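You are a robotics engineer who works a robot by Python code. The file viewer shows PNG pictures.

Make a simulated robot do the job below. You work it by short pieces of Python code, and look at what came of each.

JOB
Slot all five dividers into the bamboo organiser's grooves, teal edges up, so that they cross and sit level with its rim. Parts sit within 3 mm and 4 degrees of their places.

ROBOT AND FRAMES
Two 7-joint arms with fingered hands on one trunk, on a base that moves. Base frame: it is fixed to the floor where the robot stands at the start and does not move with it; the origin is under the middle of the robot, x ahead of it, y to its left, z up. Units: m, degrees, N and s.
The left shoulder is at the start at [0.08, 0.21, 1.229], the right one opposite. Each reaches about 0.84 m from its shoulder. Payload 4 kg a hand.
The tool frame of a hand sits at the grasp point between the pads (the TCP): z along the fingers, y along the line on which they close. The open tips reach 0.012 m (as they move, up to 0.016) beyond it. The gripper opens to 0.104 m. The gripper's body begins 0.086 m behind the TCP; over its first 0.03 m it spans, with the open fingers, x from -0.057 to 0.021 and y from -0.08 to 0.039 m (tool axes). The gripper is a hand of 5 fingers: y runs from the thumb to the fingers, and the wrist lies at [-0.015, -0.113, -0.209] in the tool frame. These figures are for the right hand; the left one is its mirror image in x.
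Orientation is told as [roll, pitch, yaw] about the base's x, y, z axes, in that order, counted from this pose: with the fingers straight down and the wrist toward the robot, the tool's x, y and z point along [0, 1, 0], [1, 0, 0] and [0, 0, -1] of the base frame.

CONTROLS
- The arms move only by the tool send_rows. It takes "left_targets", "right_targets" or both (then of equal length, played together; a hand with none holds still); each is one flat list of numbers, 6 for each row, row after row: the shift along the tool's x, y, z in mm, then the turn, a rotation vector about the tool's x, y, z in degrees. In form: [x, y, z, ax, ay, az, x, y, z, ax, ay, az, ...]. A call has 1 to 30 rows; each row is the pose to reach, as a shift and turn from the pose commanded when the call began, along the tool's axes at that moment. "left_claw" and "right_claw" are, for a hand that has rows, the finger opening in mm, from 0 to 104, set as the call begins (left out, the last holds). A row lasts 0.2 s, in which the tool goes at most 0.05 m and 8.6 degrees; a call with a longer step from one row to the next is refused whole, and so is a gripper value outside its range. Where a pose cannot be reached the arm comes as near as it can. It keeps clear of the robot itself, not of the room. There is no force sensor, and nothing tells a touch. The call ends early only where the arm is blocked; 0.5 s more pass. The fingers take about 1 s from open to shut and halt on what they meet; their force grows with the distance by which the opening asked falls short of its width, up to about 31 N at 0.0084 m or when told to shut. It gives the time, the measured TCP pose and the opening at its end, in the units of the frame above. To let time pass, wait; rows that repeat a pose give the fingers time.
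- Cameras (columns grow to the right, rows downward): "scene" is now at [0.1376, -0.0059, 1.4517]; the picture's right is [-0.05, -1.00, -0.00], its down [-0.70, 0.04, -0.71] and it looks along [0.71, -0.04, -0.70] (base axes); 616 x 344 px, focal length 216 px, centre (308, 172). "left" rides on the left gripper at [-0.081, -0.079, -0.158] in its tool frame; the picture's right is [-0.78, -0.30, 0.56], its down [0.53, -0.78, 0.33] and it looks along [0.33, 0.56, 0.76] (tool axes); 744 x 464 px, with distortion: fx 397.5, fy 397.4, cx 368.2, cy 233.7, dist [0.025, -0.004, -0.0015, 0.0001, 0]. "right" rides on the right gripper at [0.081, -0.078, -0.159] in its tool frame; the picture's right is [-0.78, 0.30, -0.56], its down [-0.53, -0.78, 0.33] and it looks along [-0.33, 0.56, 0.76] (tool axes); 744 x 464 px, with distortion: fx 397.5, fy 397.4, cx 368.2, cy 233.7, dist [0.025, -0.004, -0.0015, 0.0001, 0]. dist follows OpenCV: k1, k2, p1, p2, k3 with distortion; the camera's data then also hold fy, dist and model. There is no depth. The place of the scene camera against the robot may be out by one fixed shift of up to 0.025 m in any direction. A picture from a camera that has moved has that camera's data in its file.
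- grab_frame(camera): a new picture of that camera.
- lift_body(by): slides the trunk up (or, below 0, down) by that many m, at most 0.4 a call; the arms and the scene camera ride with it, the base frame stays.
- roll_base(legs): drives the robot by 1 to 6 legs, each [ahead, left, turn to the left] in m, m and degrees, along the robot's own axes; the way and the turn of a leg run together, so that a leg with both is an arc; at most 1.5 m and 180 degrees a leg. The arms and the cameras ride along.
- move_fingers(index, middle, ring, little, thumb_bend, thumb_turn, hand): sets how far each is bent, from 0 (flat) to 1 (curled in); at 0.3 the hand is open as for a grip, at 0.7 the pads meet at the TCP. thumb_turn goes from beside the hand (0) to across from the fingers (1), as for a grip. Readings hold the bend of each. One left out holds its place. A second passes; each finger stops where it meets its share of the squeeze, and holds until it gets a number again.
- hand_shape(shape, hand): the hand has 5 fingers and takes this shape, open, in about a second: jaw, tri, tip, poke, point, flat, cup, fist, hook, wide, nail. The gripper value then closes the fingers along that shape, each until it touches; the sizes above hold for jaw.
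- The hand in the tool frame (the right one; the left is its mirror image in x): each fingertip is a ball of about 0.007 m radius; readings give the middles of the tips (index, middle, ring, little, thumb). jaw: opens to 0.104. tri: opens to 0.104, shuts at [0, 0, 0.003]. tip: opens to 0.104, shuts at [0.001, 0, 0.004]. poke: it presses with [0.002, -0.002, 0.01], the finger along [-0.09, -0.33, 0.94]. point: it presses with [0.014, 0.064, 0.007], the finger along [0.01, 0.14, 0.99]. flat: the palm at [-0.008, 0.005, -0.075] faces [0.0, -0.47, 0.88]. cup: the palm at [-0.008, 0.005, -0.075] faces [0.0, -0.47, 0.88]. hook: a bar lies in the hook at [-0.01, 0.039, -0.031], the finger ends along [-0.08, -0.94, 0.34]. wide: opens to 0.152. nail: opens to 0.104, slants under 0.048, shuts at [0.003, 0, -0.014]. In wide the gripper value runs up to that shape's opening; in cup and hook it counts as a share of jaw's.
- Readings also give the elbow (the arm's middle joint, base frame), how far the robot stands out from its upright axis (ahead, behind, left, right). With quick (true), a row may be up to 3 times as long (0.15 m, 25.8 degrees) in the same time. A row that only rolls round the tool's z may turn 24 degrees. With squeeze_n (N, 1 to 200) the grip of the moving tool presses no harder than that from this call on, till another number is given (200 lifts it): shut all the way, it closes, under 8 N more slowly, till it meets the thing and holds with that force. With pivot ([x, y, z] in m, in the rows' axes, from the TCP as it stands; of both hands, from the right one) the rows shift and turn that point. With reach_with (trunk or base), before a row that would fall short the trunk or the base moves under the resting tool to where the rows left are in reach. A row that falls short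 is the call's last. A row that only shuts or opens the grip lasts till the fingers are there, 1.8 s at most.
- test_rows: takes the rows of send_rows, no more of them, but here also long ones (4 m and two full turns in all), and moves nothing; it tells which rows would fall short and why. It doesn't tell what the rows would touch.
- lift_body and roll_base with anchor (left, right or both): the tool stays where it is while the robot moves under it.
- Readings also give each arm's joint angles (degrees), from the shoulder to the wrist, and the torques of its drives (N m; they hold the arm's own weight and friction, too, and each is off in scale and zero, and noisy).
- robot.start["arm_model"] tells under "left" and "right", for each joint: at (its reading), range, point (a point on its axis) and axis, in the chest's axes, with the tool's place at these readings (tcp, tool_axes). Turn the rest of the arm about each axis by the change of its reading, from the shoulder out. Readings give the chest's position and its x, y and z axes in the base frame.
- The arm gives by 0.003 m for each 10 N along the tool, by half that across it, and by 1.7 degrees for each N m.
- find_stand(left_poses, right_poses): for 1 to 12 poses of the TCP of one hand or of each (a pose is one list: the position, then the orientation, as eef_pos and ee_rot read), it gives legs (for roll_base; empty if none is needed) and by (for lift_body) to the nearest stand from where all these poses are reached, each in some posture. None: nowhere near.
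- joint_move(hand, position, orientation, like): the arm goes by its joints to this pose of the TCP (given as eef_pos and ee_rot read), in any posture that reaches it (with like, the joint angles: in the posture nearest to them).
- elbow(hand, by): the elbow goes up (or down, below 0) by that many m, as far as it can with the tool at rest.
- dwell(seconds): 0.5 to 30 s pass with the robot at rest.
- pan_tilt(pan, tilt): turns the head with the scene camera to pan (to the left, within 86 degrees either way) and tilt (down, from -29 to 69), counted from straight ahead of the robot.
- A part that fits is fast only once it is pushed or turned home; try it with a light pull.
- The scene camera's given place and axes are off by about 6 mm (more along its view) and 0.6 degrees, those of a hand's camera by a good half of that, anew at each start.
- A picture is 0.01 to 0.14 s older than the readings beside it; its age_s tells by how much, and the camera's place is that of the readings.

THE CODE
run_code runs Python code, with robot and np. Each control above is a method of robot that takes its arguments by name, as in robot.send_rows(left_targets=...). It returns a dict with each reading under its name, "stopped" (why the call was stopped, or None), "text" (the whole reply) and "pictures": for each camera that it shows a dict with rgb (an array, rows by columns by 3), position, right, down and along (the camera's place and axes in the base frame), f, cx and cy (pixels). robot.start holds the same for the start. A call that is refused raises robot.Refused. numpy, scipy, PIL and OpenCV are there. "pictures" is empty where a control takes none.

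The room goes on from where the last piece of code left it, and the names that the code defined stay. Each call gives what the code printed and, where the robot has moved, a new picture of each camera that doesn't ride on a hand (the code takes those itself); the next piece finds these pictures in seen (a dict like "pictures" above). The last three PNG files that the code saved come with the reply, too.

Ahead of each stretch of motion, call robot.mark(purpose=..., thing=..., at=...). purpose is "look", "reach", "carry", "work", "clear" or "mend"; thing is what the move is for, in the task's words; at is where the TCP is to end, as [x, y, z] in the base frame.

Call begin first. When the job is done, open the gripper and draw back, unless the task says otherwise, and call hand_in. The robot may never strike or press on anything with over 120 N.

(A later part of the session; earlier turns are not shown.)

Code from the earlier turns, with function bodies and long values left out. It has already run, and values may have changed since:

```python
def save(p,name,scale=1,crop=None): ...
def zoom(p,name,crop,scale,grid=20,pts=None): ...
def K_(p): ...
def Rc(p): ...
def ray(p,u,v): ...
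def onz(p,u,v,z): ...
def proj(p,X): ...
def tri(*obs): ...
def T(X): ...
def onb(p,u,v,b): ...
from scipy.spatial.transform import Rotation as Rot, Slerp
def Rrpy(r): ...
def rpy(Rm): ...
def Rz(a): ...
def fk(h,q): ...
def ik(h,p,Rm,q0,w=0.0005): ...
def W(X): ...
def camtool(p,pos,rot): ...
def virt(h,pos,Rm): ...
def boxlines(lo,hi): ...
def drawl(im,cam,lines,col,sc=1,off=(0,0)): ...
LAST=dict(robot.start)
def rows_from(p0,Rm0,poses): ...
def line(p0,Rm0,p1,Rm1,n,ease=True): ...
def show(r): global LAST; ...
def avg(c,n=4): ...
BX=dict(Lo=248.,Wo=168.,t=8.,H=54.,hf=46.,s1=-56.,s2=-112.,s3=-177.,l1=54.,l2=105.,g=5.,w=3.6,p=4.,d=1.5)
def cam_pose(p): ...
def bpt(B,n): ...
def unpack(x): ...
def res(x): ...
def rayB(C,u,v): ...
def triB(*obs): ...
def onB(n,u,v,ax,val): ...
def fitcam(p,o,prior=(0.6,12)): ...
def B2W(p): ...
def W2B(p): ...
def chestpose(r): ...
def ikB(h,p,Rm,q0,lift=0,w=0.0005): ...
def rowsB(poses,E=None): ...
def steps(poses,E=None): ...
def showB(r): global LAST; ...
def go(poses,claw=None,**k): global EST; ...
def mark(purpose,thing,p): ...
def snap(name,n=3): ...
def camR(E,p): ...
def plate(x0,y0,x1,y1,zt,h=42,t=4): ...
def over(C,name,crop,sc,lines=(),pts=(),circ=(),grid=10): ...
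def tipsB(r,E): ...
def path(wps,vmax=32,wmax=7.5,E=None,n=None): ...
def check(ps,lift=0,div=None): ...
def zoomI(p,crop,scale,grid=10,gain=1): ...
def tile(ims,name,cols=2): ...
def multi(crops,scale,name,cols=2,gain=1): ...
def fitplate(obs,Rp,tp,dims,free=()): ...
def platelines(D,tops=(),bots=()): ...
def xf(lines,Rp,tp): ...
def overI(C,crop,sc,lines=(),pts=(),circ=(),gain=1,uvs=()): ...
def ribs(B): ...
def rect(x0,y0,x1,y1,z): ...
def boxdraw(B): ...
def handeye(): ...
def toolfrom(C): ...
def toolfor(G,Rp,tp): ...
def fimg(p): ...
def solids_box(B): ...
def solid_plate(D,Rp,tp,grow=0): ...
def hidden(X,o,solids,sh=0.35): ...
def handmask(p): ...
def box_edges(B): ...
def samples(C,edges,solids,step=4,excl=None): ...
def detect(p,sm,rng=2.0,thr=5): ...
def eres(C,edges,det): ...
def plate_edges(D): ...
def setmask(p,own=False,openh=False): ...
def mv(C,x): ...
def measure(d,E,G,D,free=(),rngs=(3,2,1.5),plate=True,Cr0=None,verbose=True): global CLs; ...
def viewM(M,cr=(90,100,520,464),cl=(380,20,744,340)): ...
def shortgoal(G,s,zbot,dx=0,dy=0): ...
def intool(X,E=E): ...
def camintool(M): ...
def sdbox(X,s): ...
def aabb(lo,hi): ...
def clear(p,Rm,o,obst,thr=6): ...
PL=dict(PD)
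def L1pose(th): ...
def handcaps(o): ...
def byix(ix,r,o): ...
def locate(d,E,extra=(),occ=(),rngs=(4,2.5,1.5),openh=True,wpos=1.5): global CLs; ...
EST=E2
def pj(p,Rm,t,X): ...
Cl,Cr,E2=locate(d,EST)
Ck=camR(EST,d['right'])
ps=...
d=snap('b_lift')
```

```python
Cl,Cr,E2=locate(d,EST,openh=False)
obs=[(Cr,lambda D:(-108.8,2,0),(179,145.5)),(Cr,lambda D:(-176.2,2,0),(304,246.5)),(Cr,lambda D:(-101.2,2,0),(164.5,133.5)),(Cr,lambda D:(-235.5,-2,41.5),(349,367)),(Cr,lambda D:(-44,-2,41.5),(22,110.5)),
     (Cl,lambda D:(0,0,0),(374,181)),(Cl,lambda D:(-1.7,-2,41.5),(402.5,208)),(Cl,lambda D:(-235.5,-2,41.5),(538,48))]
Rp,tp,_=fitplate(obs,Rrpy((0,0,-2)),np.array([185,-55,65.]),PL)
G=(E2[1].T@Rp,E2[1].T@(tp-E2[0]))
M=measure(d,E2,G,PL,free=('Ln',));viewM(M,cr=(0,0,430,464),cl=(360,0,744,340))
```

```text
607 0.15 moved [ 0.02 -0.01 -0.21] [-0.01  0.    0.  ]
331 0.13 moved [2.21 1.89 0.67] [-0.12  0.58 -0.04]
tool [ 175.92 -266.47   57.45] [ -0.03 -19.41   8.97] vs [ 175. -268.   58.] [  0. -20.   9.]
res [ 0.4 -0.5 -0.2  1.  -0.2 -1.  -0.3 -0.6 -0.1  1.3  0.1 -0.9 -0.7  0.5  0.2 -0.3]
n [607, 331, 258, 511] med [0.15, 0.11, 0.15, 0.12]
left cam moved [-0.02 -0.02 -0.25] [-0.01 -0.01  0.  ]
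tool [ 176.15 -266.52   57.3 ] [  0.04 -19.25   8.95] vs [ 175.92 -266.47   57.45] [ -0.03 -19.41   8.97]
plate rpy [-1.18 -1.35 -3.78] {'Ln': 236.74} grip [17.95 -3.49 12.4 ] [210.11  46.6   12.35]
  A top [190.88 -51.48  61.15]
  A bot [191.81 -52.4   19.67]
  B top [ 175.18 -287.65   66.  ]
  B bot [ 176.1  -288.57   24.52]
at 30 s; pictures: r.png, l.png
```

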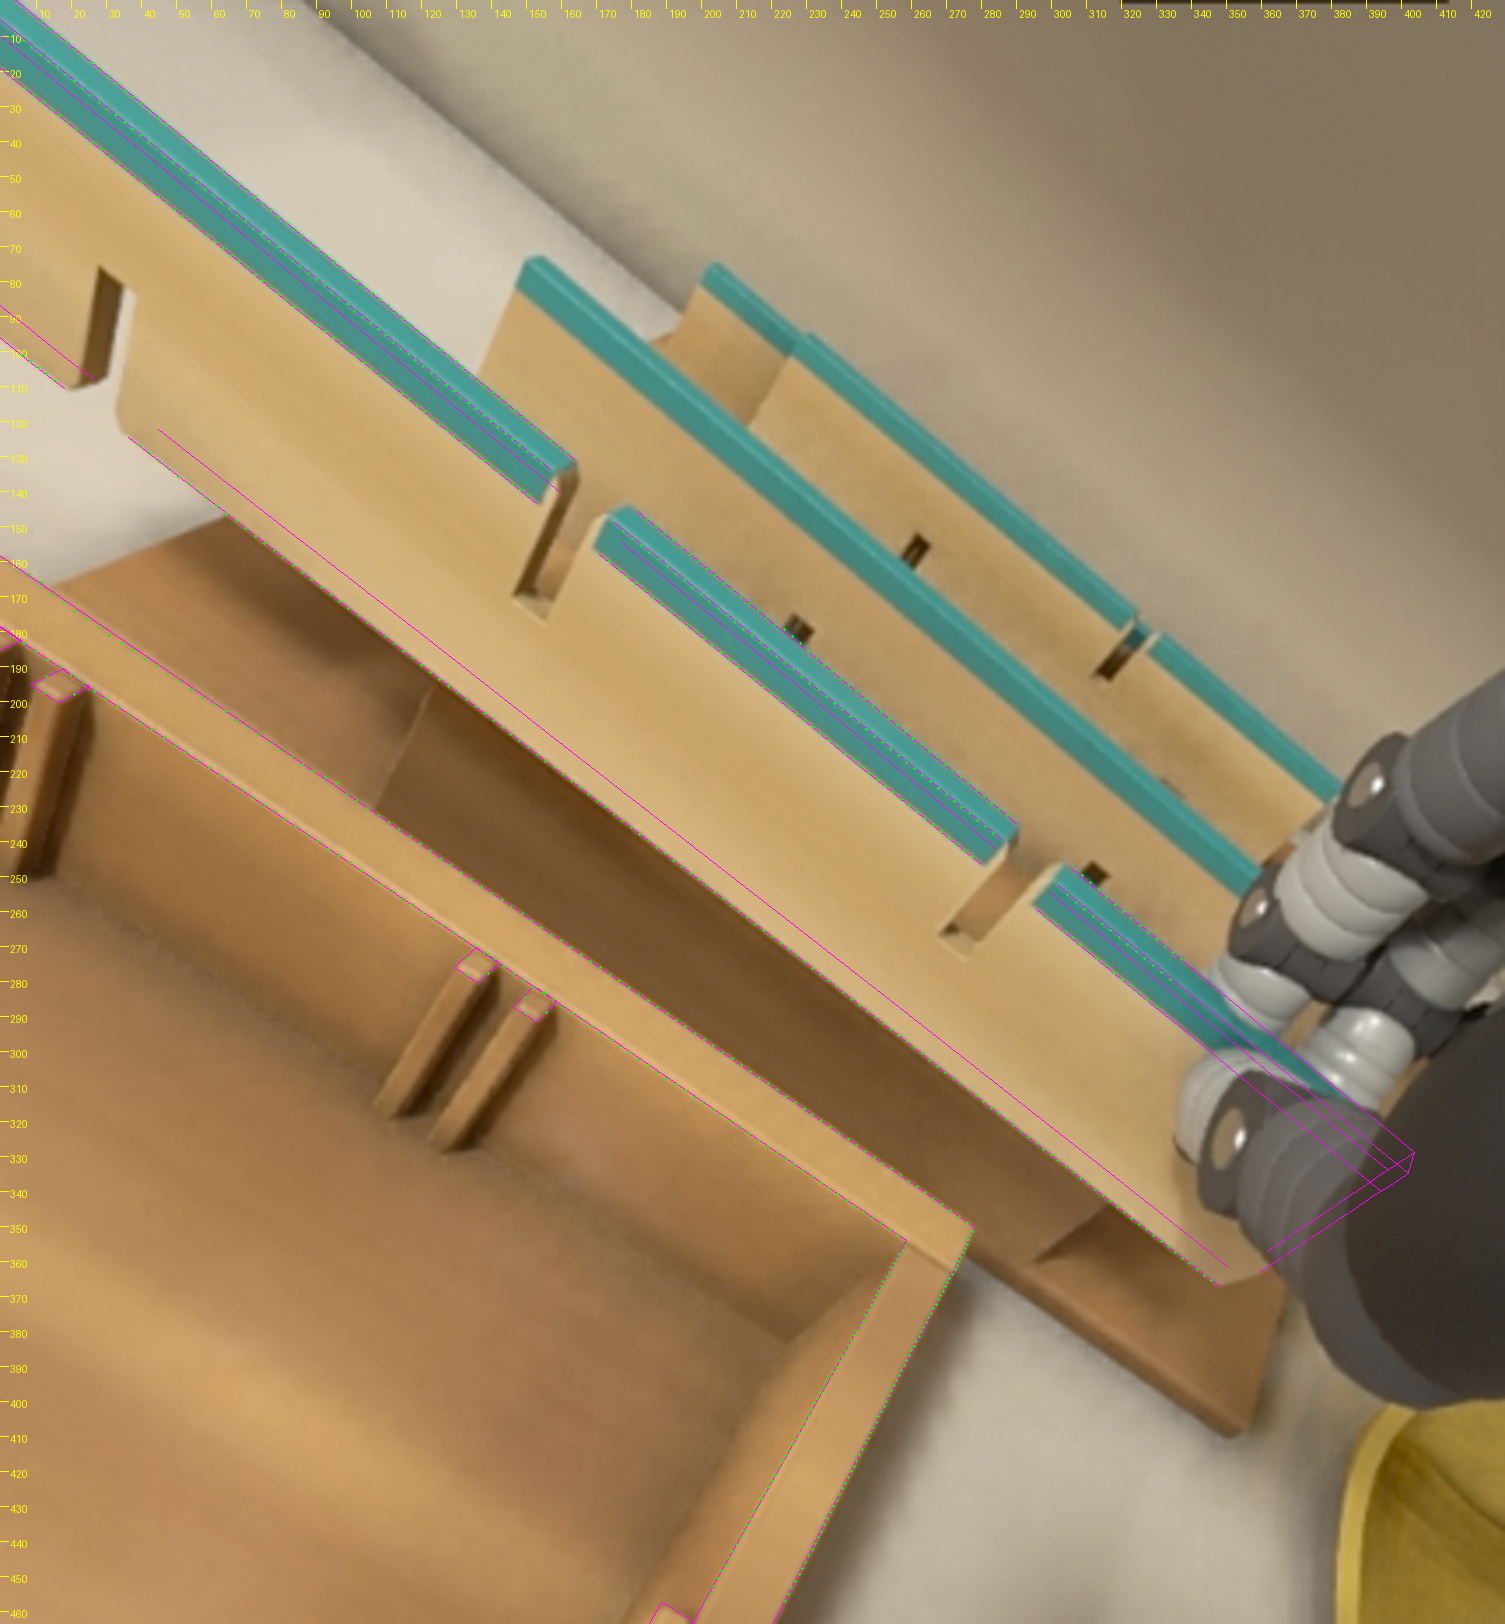

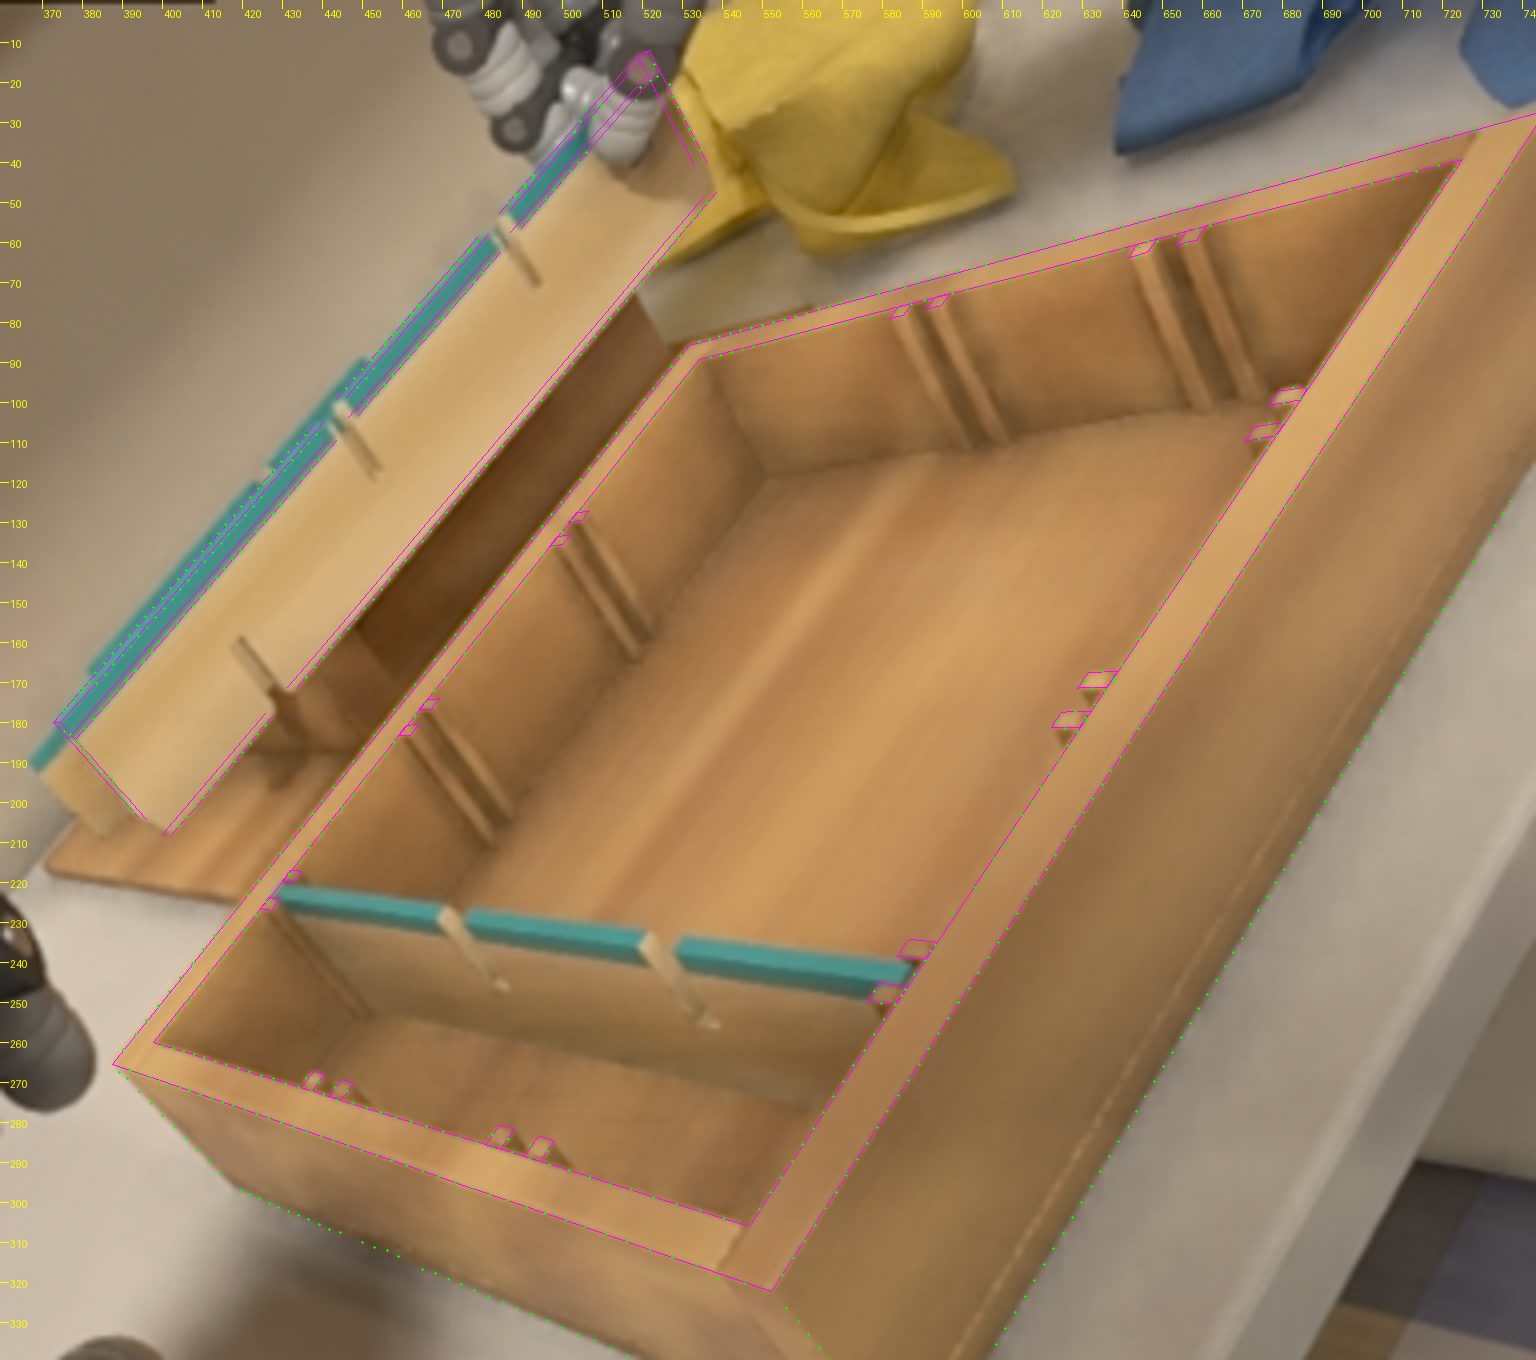

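```python
G=M['G'];EST=M['E'];PL['Ln']=237.0;CLs=M['Cl'][1:]
def longgoal(G,l,zbot,dx=0,dy=0,flip=False,roll=0):
    if not flip: return toolfor(G,Rrpy((roll,0,0)),(BX[l]+dx,-BX['Lo']/2+PL['Ln']/2+dy,PL['h']+zbot))
    return toolfor(G,Rrpy((roll,0,180)),(BX[l]+dx,-BX['Lo']/2-PL['Ln']/2+dy,PL['h']+zbot))
g=longgoal(G,'l1',5);gr=rpy(g[1]);print(g[0],gr)
ps=path([((120,-245,g[0][2]+17),gr*0.7+rpy(EST[1])*0.3,28),(g[0]+[8,-2,8],gr,24),(g[0],gr,7)])
check(ps,div=[G[1]+G[0]@np.array([0,0,41.5]),G[1]+G[0]@np.array([-237,0,41.5])])
print(robot.test_rows(right_targets=rowsB(ps+[longgoal(G,'l1',-30)]))['text'])
```

```text
[  53.8163 -224.858    38.2517] [  1.5619 -18.1809  12.2543]
[ 152. -257.   57.] [  1. -19.  10.] q [  8.   0.  -8. 114.  10. -59. -11.] 0.0 wr [ -18. -304.  218.] shelf gap 174 [[162.0, -42.0, 21.0], [152.0, -279.0, 24.0]]
[ 128. -248.   56.] [  1. -19.  11.] q [  8.  -4.  -8. 118.  10. -59. -11.] 0.0 wr [ -39. -300.  218.] shelf gap 192 [[134.0, -33.0, 21.0], [129.0, -270.0, 23.0]]
[ 105. -240.   54.] [  1. -18.  12.] q [  7.  -9.  -9. 121.  10. -58. -11.] 0.0 wr [ -61. -294.  216.] shelf gap 212 [[109.0, -25.0, 20.0], [105.0, -262.0, 21.0]]
[  80. -232.   51.] [  1. -18.  12.] q [  7. -15.  -9. 125.   9. -56. -11.] 0.0 wr [ -85. -288.  214.] shelf gap 235 [[82.0, -17.0, 17.0], [81.0, -254.0, 18.0]]
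[  63. -227.   47.] [  2. -18.  12.] q [  6. -19. -10. 127.   8. -54. -11.] 0.0 wr [-101. -284.  210.] shelf gap 251 [[64.0, -12.0, 14.0], [64.0, -249.0, 14.0]]
[  57. -226.   43.] [  2. -18.  12.] q [  6. -21. -10. 127.   7. -52. -11.] 0.0 wr [-108. -283.  206.] shelf gap 259 [[57.0, -10.0, 10.0], [57.0, -247.0, 10.0]]
[  54. -225.   38.] [  2. -18.  12.] q [  6. -22. -10. 126.   7. -50. -12.] 0.0 wr [-111. -282.  201.] shelf gap 263 [[54.0, -9.0, 5.0], [54.0, -246.0, 5.0]]
every row is in reach
right fingertips at the last pose, as now bent (base frame): [[0.673, -0.076, 0.854], [0.68, -0.092, 0.854], [0.686, -0.106, 0.855], [0.695, -0.12, 0.867], [0.664, -0.087, 0.853]]
at 30 s; pictures: scene
```

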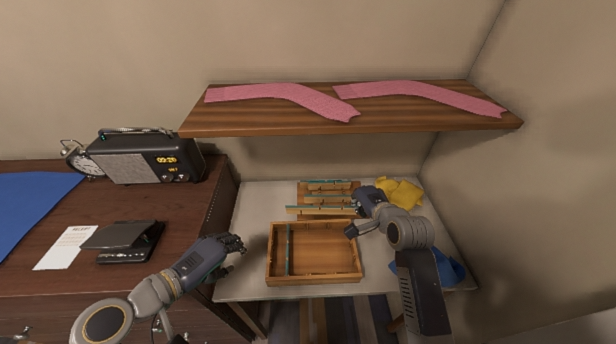

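```python
go(ps)
d=snap('b_low');M=measure(d,EST,G,PL,rngs=(5,3,2,1.5));viewM(M,cr=(0,0,430,464),cl=(400,0,744,340))
```

```text
t 32.2 stopped None chest [0.2492, -0.1248, 1.2286]
 tcp [  52.6 -225.7   35.7] [  1.32 -18.54  12.22] gap 0.0051 q [8.6, -23.4, -11.5, 126.5, 8.5, -49.2, -13.9] elb [-401. -289.  108.]
 tips [[5.0, 10.7, 3.9], [-11.2, 6.4, 2.0], [-27.2, 4.2, 0.4], [-43.1, 6.6, -12.1], [2.0, -2.6, -0.8]] [0.68, 0.7, 0.71, 0.71, 0.69, 1.0] tq [0.22, 1.1, -0.39, 4.46, 0.22, 1.28, -0.01]
 est [  53.8 -224.9   38.3] [  1.56 -18.18  12.25]
n [544, 560, 334, 508] med [0.12, 0.29, 0.16, 0.13]
left cam moved [-0.26  0.2   0.04] [-0.03 -0.01 -0.01]
tool [  55.5  -226.01   36.8 ] [  1.49 -18.29  12.39] vs [  53.82 -224.86   38.25] [  1.56 -18.18  12.25]
plate rpy [-0.74 -1.08  0.4 ] {} grip [17.07 -4.24 11.97] [211.46  43.75  12.55]
  A top [52.8  -9.84 43.84]
  A bot [ 53.59 -10.37   2.35]
  B top [  54.41 -246.82   46.92]
  B bot [  55.2  -247.35    5.43]
at 32 s; pictures: scene, r.png, l.png
```

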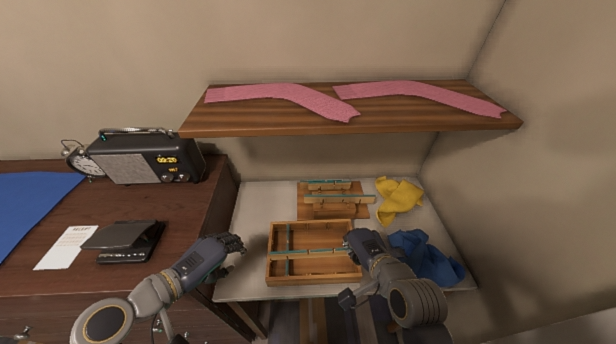

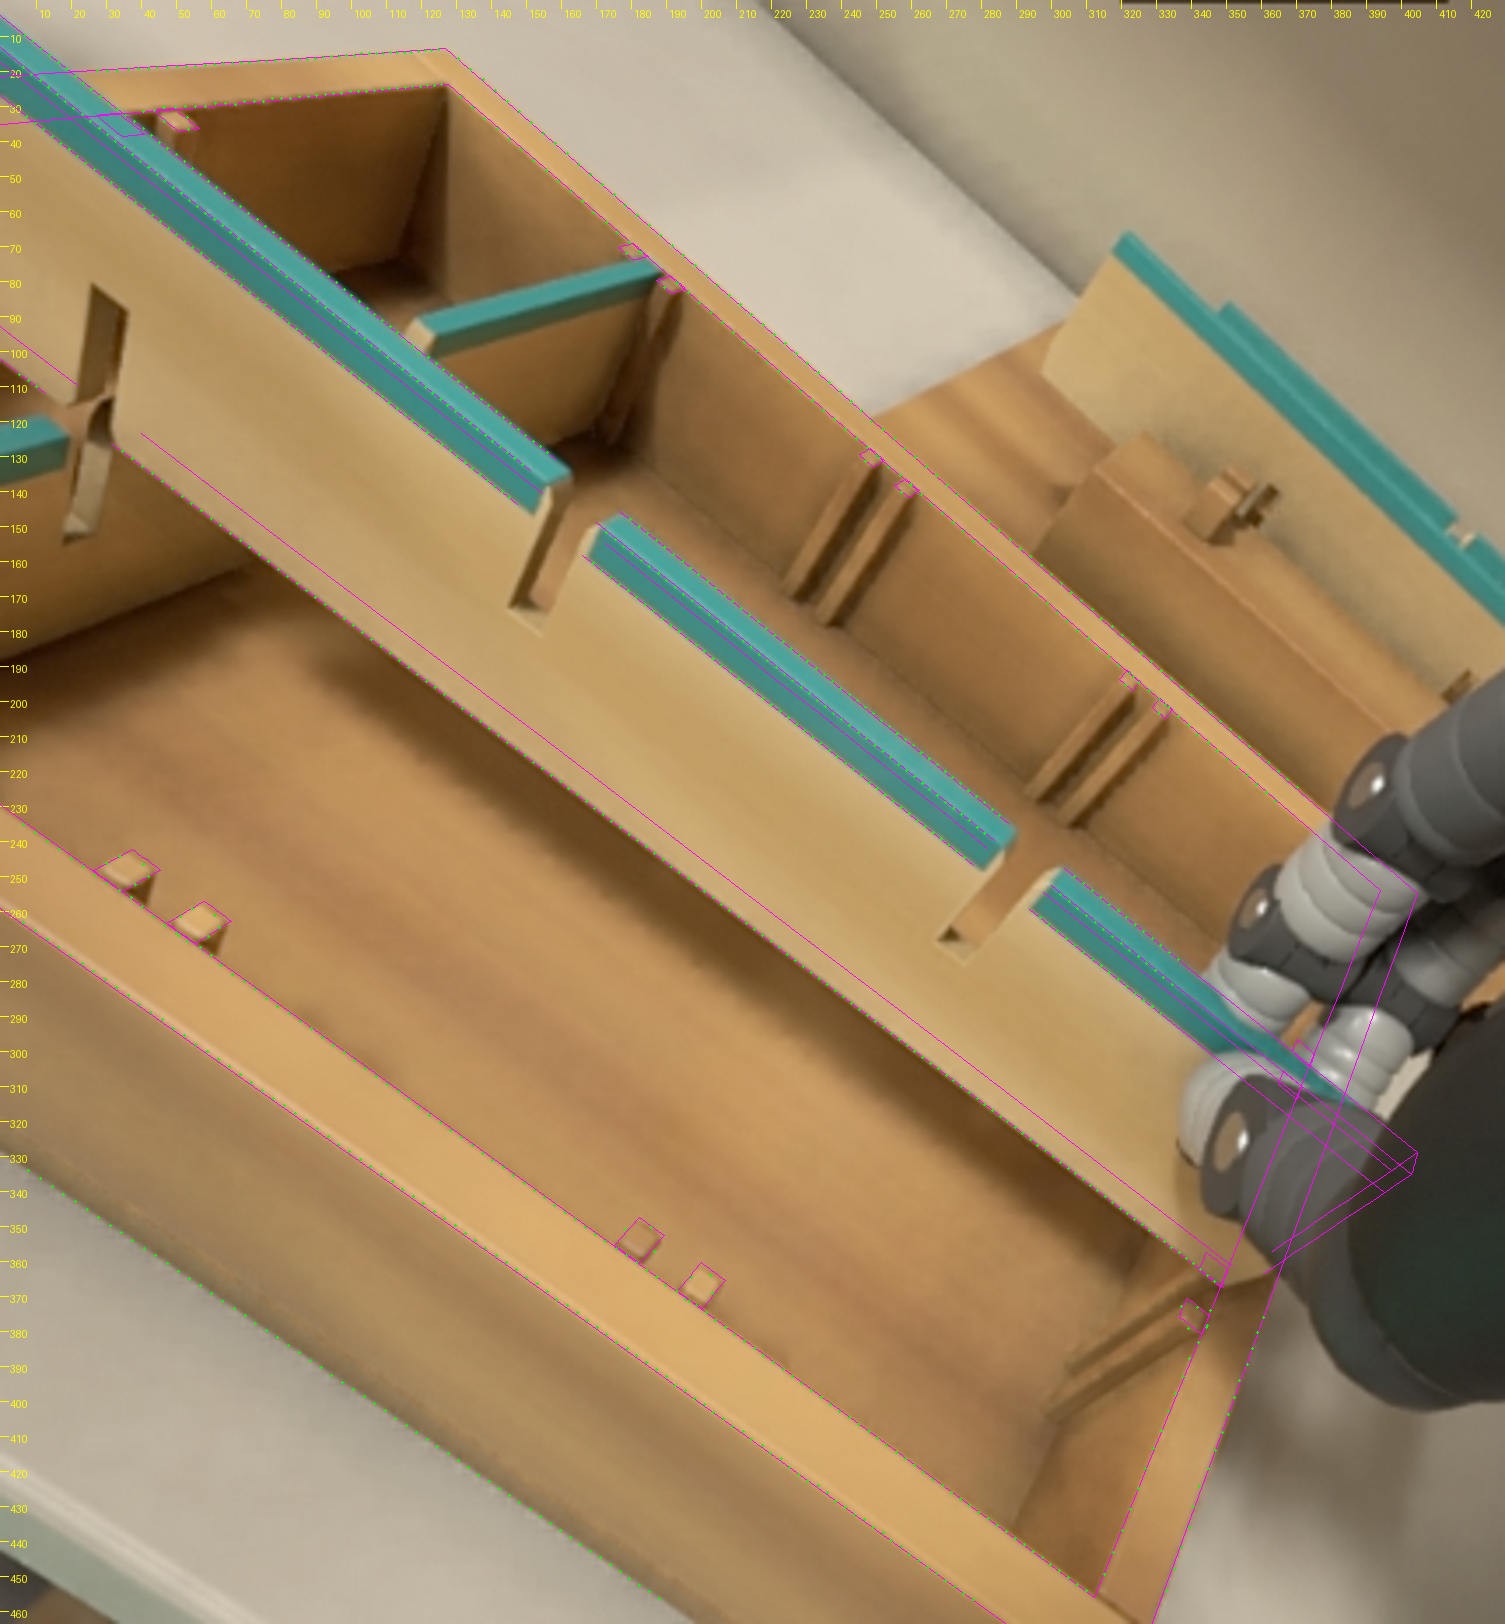

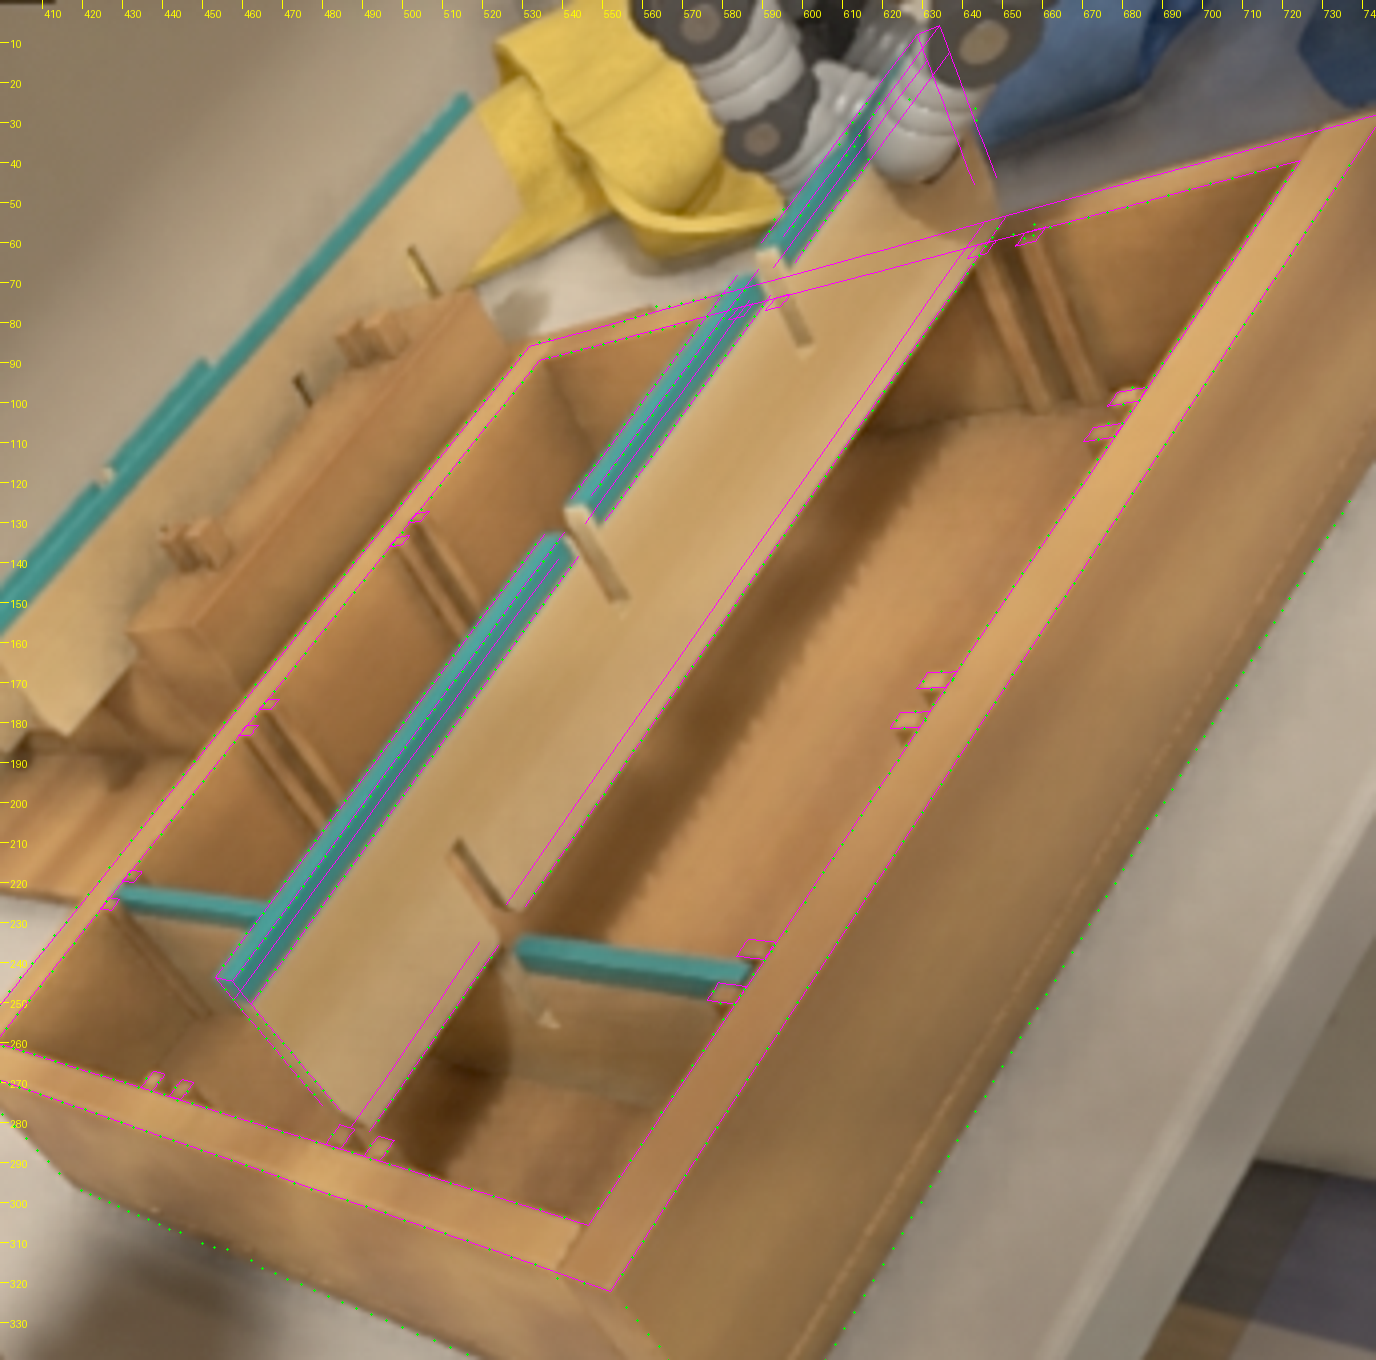

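```python
G=M['G'];EST=M['E'];CLs=M['Cl'][1:]
g=longgoal(G,'l1',2.5);go(line(*EST,*g,2))
d=snap('b_low2');M=measure(d,EST,G,PL)
def ends(M,sc=9,name='r.png'):
    D=M['D'];ims=[]
    for C in (M['Cl'],M['Cr']):
        for q in ((0,0,D['h']),(-D['Ln'],0,D['h'])):
            X=M['Rp']@np.array(q)+M['tp'];X[2]=max(X[2],0);u,v=pj(*C,X)[0]
            u=int(np.clip(u,35,744-35));v=int(np.clip(v,30,464-30));ims.append(zoomI(C[0],(u-35,v-30,u+35,v+30),sc,10,0.7))
    tile(ims,name)
ends(M)
```

```text
t 32.8 stopped None chest [0.2492, -0.1248, 1.2286]
 tcp [  52.8 -227.    32.8] [  2.32 -18.14  11.52] gap 0.005 q [8.8, -23.5, -11.6, 126.3, 8.6, -49.3, -13.3] elb [-401. -289.  108.]
 tips [[5.0, 10.7, 3.9], [-11.2, 6.4, 2.0], [-27.2, 4.2, 0.4], [-43.1, 6.6, -12.1], [0.7, -2.4, -0.3]] [0.68, 0.7, 0.71, 0.71, 0.69, 1.0] tq [0.61, 2.36, -0.42, 4.53, 0.14, 1.12, 0.04]
 est [  55.5 -225.5   34.1] [  2.49 -17.39  11.69]
n [545, 571, 335, 504] med [0.12, 0.29, 0.17, 0.12]
left cam moved [ 0.03 -0.02 -0.03] [ 0.   -0.01 -0.  ]
tool [  54.52 -225.48   34.44] [  2.37 -17.92  11.62] vs [  55.49 -225.52   34.13] [  2.49 -17.39  11.69]
plate rpy [-0.2  -0.85  0.25] {} grip [16.8  -4.4  11.58] [211.36  42.37  13.48]
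  A top [52.8  -9.67 42.97]
  A bot [53.41 -9.81  1.47]
  B top [  53.81 -246.67   43.8 ]
  B bot [  54.42 -246.81    2.31]
at 33 s; pictures: scene, r.png
```

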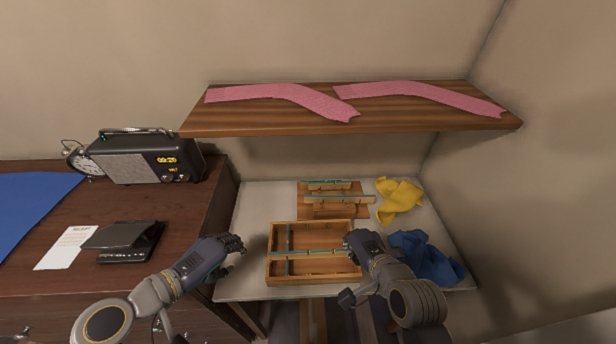

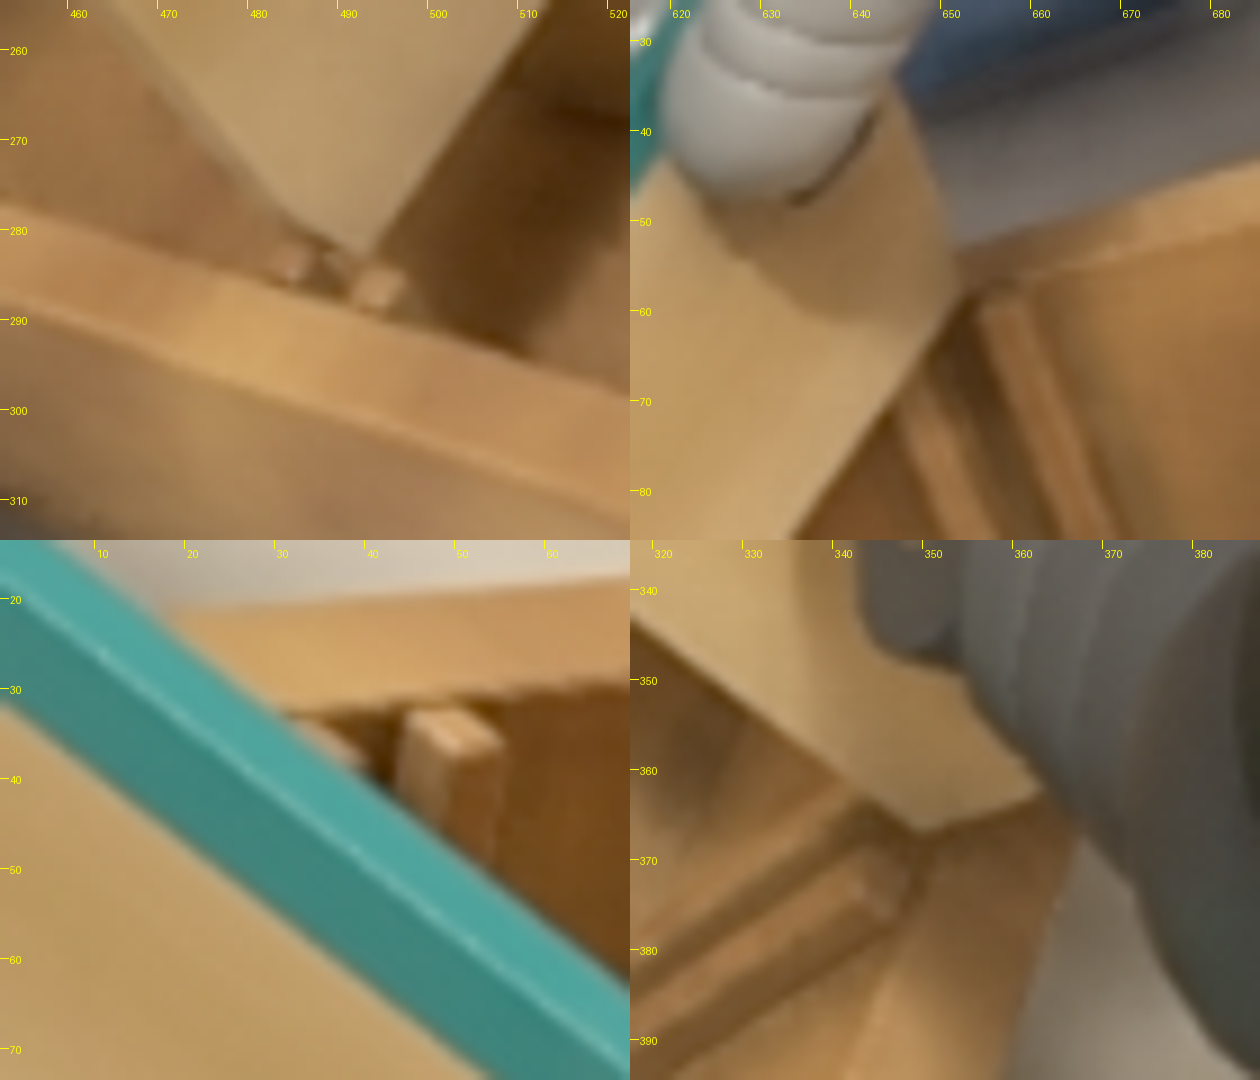

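```python
G=M['G'];EST=M['E']
def longpose(G,A,B,tilt=0,flip=False):
    # A,B: bottom corners (x,z) at the plate's two ends
    Ln=PL['Ln'];yaw=np.degrees((B[0]-A[0])/Ln)*(-1 if flip else 1);roll=np.degrees((A[1]-B[1])/Ln)
    Rp=Rrpy((roll,tilt,yaw+(180 if flip else 0)));mid=np.array([(A[0]+B[0])/2,-BX['Lo']/2+(B[2] if len(B)>2 else 0),(A[1]+B[1])/2])
    return toolfor(G,Rp,mid-Rp@np.array([-Ln/2,0,PL['h']]))
l=BX['l1']
ps=[longpose(G,(l+0.3,za),(l+0.1,zb),-0.4) for za,zb in ((2,2),(0.3,1),(-2.5,-2),(-5.5,-5.5))]
print([(p.round(2),rpy(Rm).round(2)) for p,Rm in ps])
go(ps)
d=snap('b_in');M=measure(d,EST,G,PL);ends(M)
```

```text
[(array([  55.01, -225.23,   34.2 ]), array([  2.67, -17.52,  11.23])), (array([  55.01, -225.14,   33.14]), array([  2.5 , -17.48,  11.29])), (array([  55.01, -225.16,   30.16]), array([  2.55, -17.49,  11.27])), (array([  55.01, -225.23,   26.7 ]), array([  2.67, -17.52,  11.23]))]
t 34.1 stopped None chest [0.249, -0.1248, 1.2286]
 tcp [  54.6 -225.7   26.2] [  3.02 -17.64  11.22] gap 0.0048 q [8.8, -23.2, -11.0, 124.9, 9.8, -48.9, -13.7] elb [-398. -289.  109.]
 tips [[5.0, 10.7, 3.9], [-11.2, 6.4, 2.0], [-27.2, 4.2, 0.4], [-43.1, 6.6, -12.1], [0.7, -2.4, -0.3]] [0.68, 0.7, 0.71, 0.71, 0.69, 1.0] tq [0.5, 2.9, -0.37, 4.14, 0.02, 1.34, 0.01]
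 est [  55.  -225.2   26.7] [  2.67 -17.52  11.23]
n [551, 582, 320, 500] med [0.12, 0.3, 0.2, 0.11]
left cam moved [-0.2  -0.01  0.01] [ 0.01 -0.03 -0.  ]
tool [  55.69 -225.7    27.3 ] [  2.97 -17.43  11.43] vs [  55.01 -225.23   26.7 ] [  2.67 -17.52  11.23]
plate rpy [-0.12  1.35  0.06] {} grip [18.43 -4.65 11.78] [210.55  43.03  15.89]
  A top [ 55.55 -10.37  35.45]
  A bot [ 54.57 -10.46  -6.03]
  B top [  55.79 -247.37   35.96]
  B bot [  54.82 -247.45   -5.53]
at 34 s; pictures: scene, r.png
```

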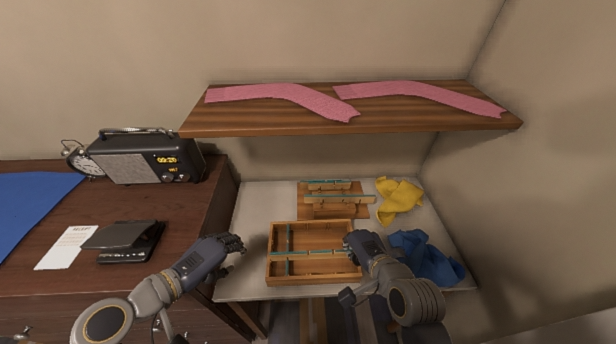

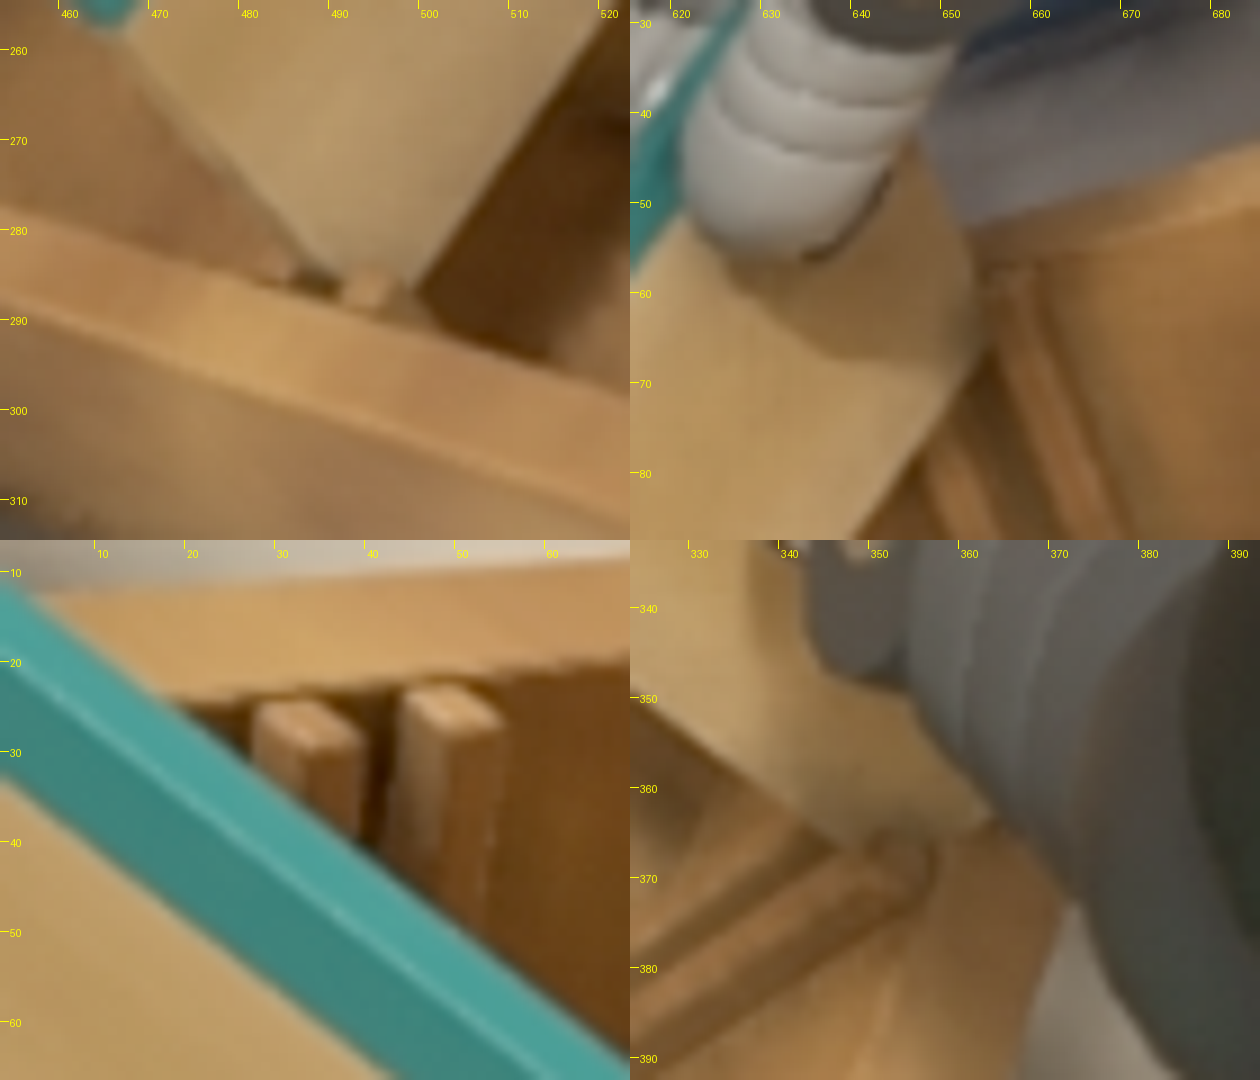

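```python
E=[M['E'][0].copy(),M['E'][1]];EST=E
print(tipsB(LAST,E).round(1))
dz=-(tipsB(LAST,E)[2,2]-7.8);print(dz)
Rm=Rot.from_euler('y',-0.3,degrees=True).as_matrix()@E[1]
mark('work','long divider',E[0]+[0,0,dz])
ps=[(E[0]+np.array([-0.6*min(1,2*s),0.7*min(1,2*s),dz*s]),Rm) for s in (0.2,0.5,0.8,1)]
go(ps)
d=snap('b_deep');M=measure(d,EST,G,PL);viewM(M,cr=(0,0,430,464),cl=(400,0,744,340))
```

```text
[[  65.7 -218.4   27. ]
 [  64.6 -235.2   26.8]
 [  65.5 -251.4   26.8]
 [  67.6 -267.8   38.7]
 [  53.2 -225.5   26.9]]
-19.035045476033183
t 35.1 stopped None chest [0.2491, -0.1248, 1.2286]
 tcp [  53.4 -225.4    6.7] [  3.02 -17.64  11.22] gap 0.0051 q [8.4, -24.6, -10.5, 122.0, 10.7, -44.6, -15.1] elb [-406. -290.  108.]
 tips [[5.0, 10.7, 3.9], [-11.2, 6.4, 2.0], [-27.2, 4.2, 0.4], [-43.1, 6.6, -12.1], [1.6, -4.1, -0.3]] [0.69, 0.7, 0.71, 0.71, 0.69, 1.0] tq [0.22, 2.19, -0.06, 4.7, 0.13, 1.42, -0.02]
 est [  55.1 -225.     8.3] [  2.91 -17.73  11.45]
n [559, 512, 307, 500] med [0.14, 0.31, 0.16, 0.1]
left cam moved [-0.1  -0.08  0.04] [ 0.03 -0.02  0.  ]
tool [  54.69 -224.9     8.48] [  3.04 -17.45  11.51] vs [  55.09 -225.      8.27] [  2.91 -17.73  11.45]
plate rpy [ 0.3  -0.31  0.37] {} grip [16.77 -4.44 11.54] [211.1   42.45  14.48]
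  A top [53.12 -9.31 18.1 ]
  A bot [ 53.34  -9.09 -23.4 ]
  B top [  54.68 -246.3    16.87]
  B bot [  54.9  -246.08  -24.63]
at 35 s; pictures: scene, r.png, l.png
```

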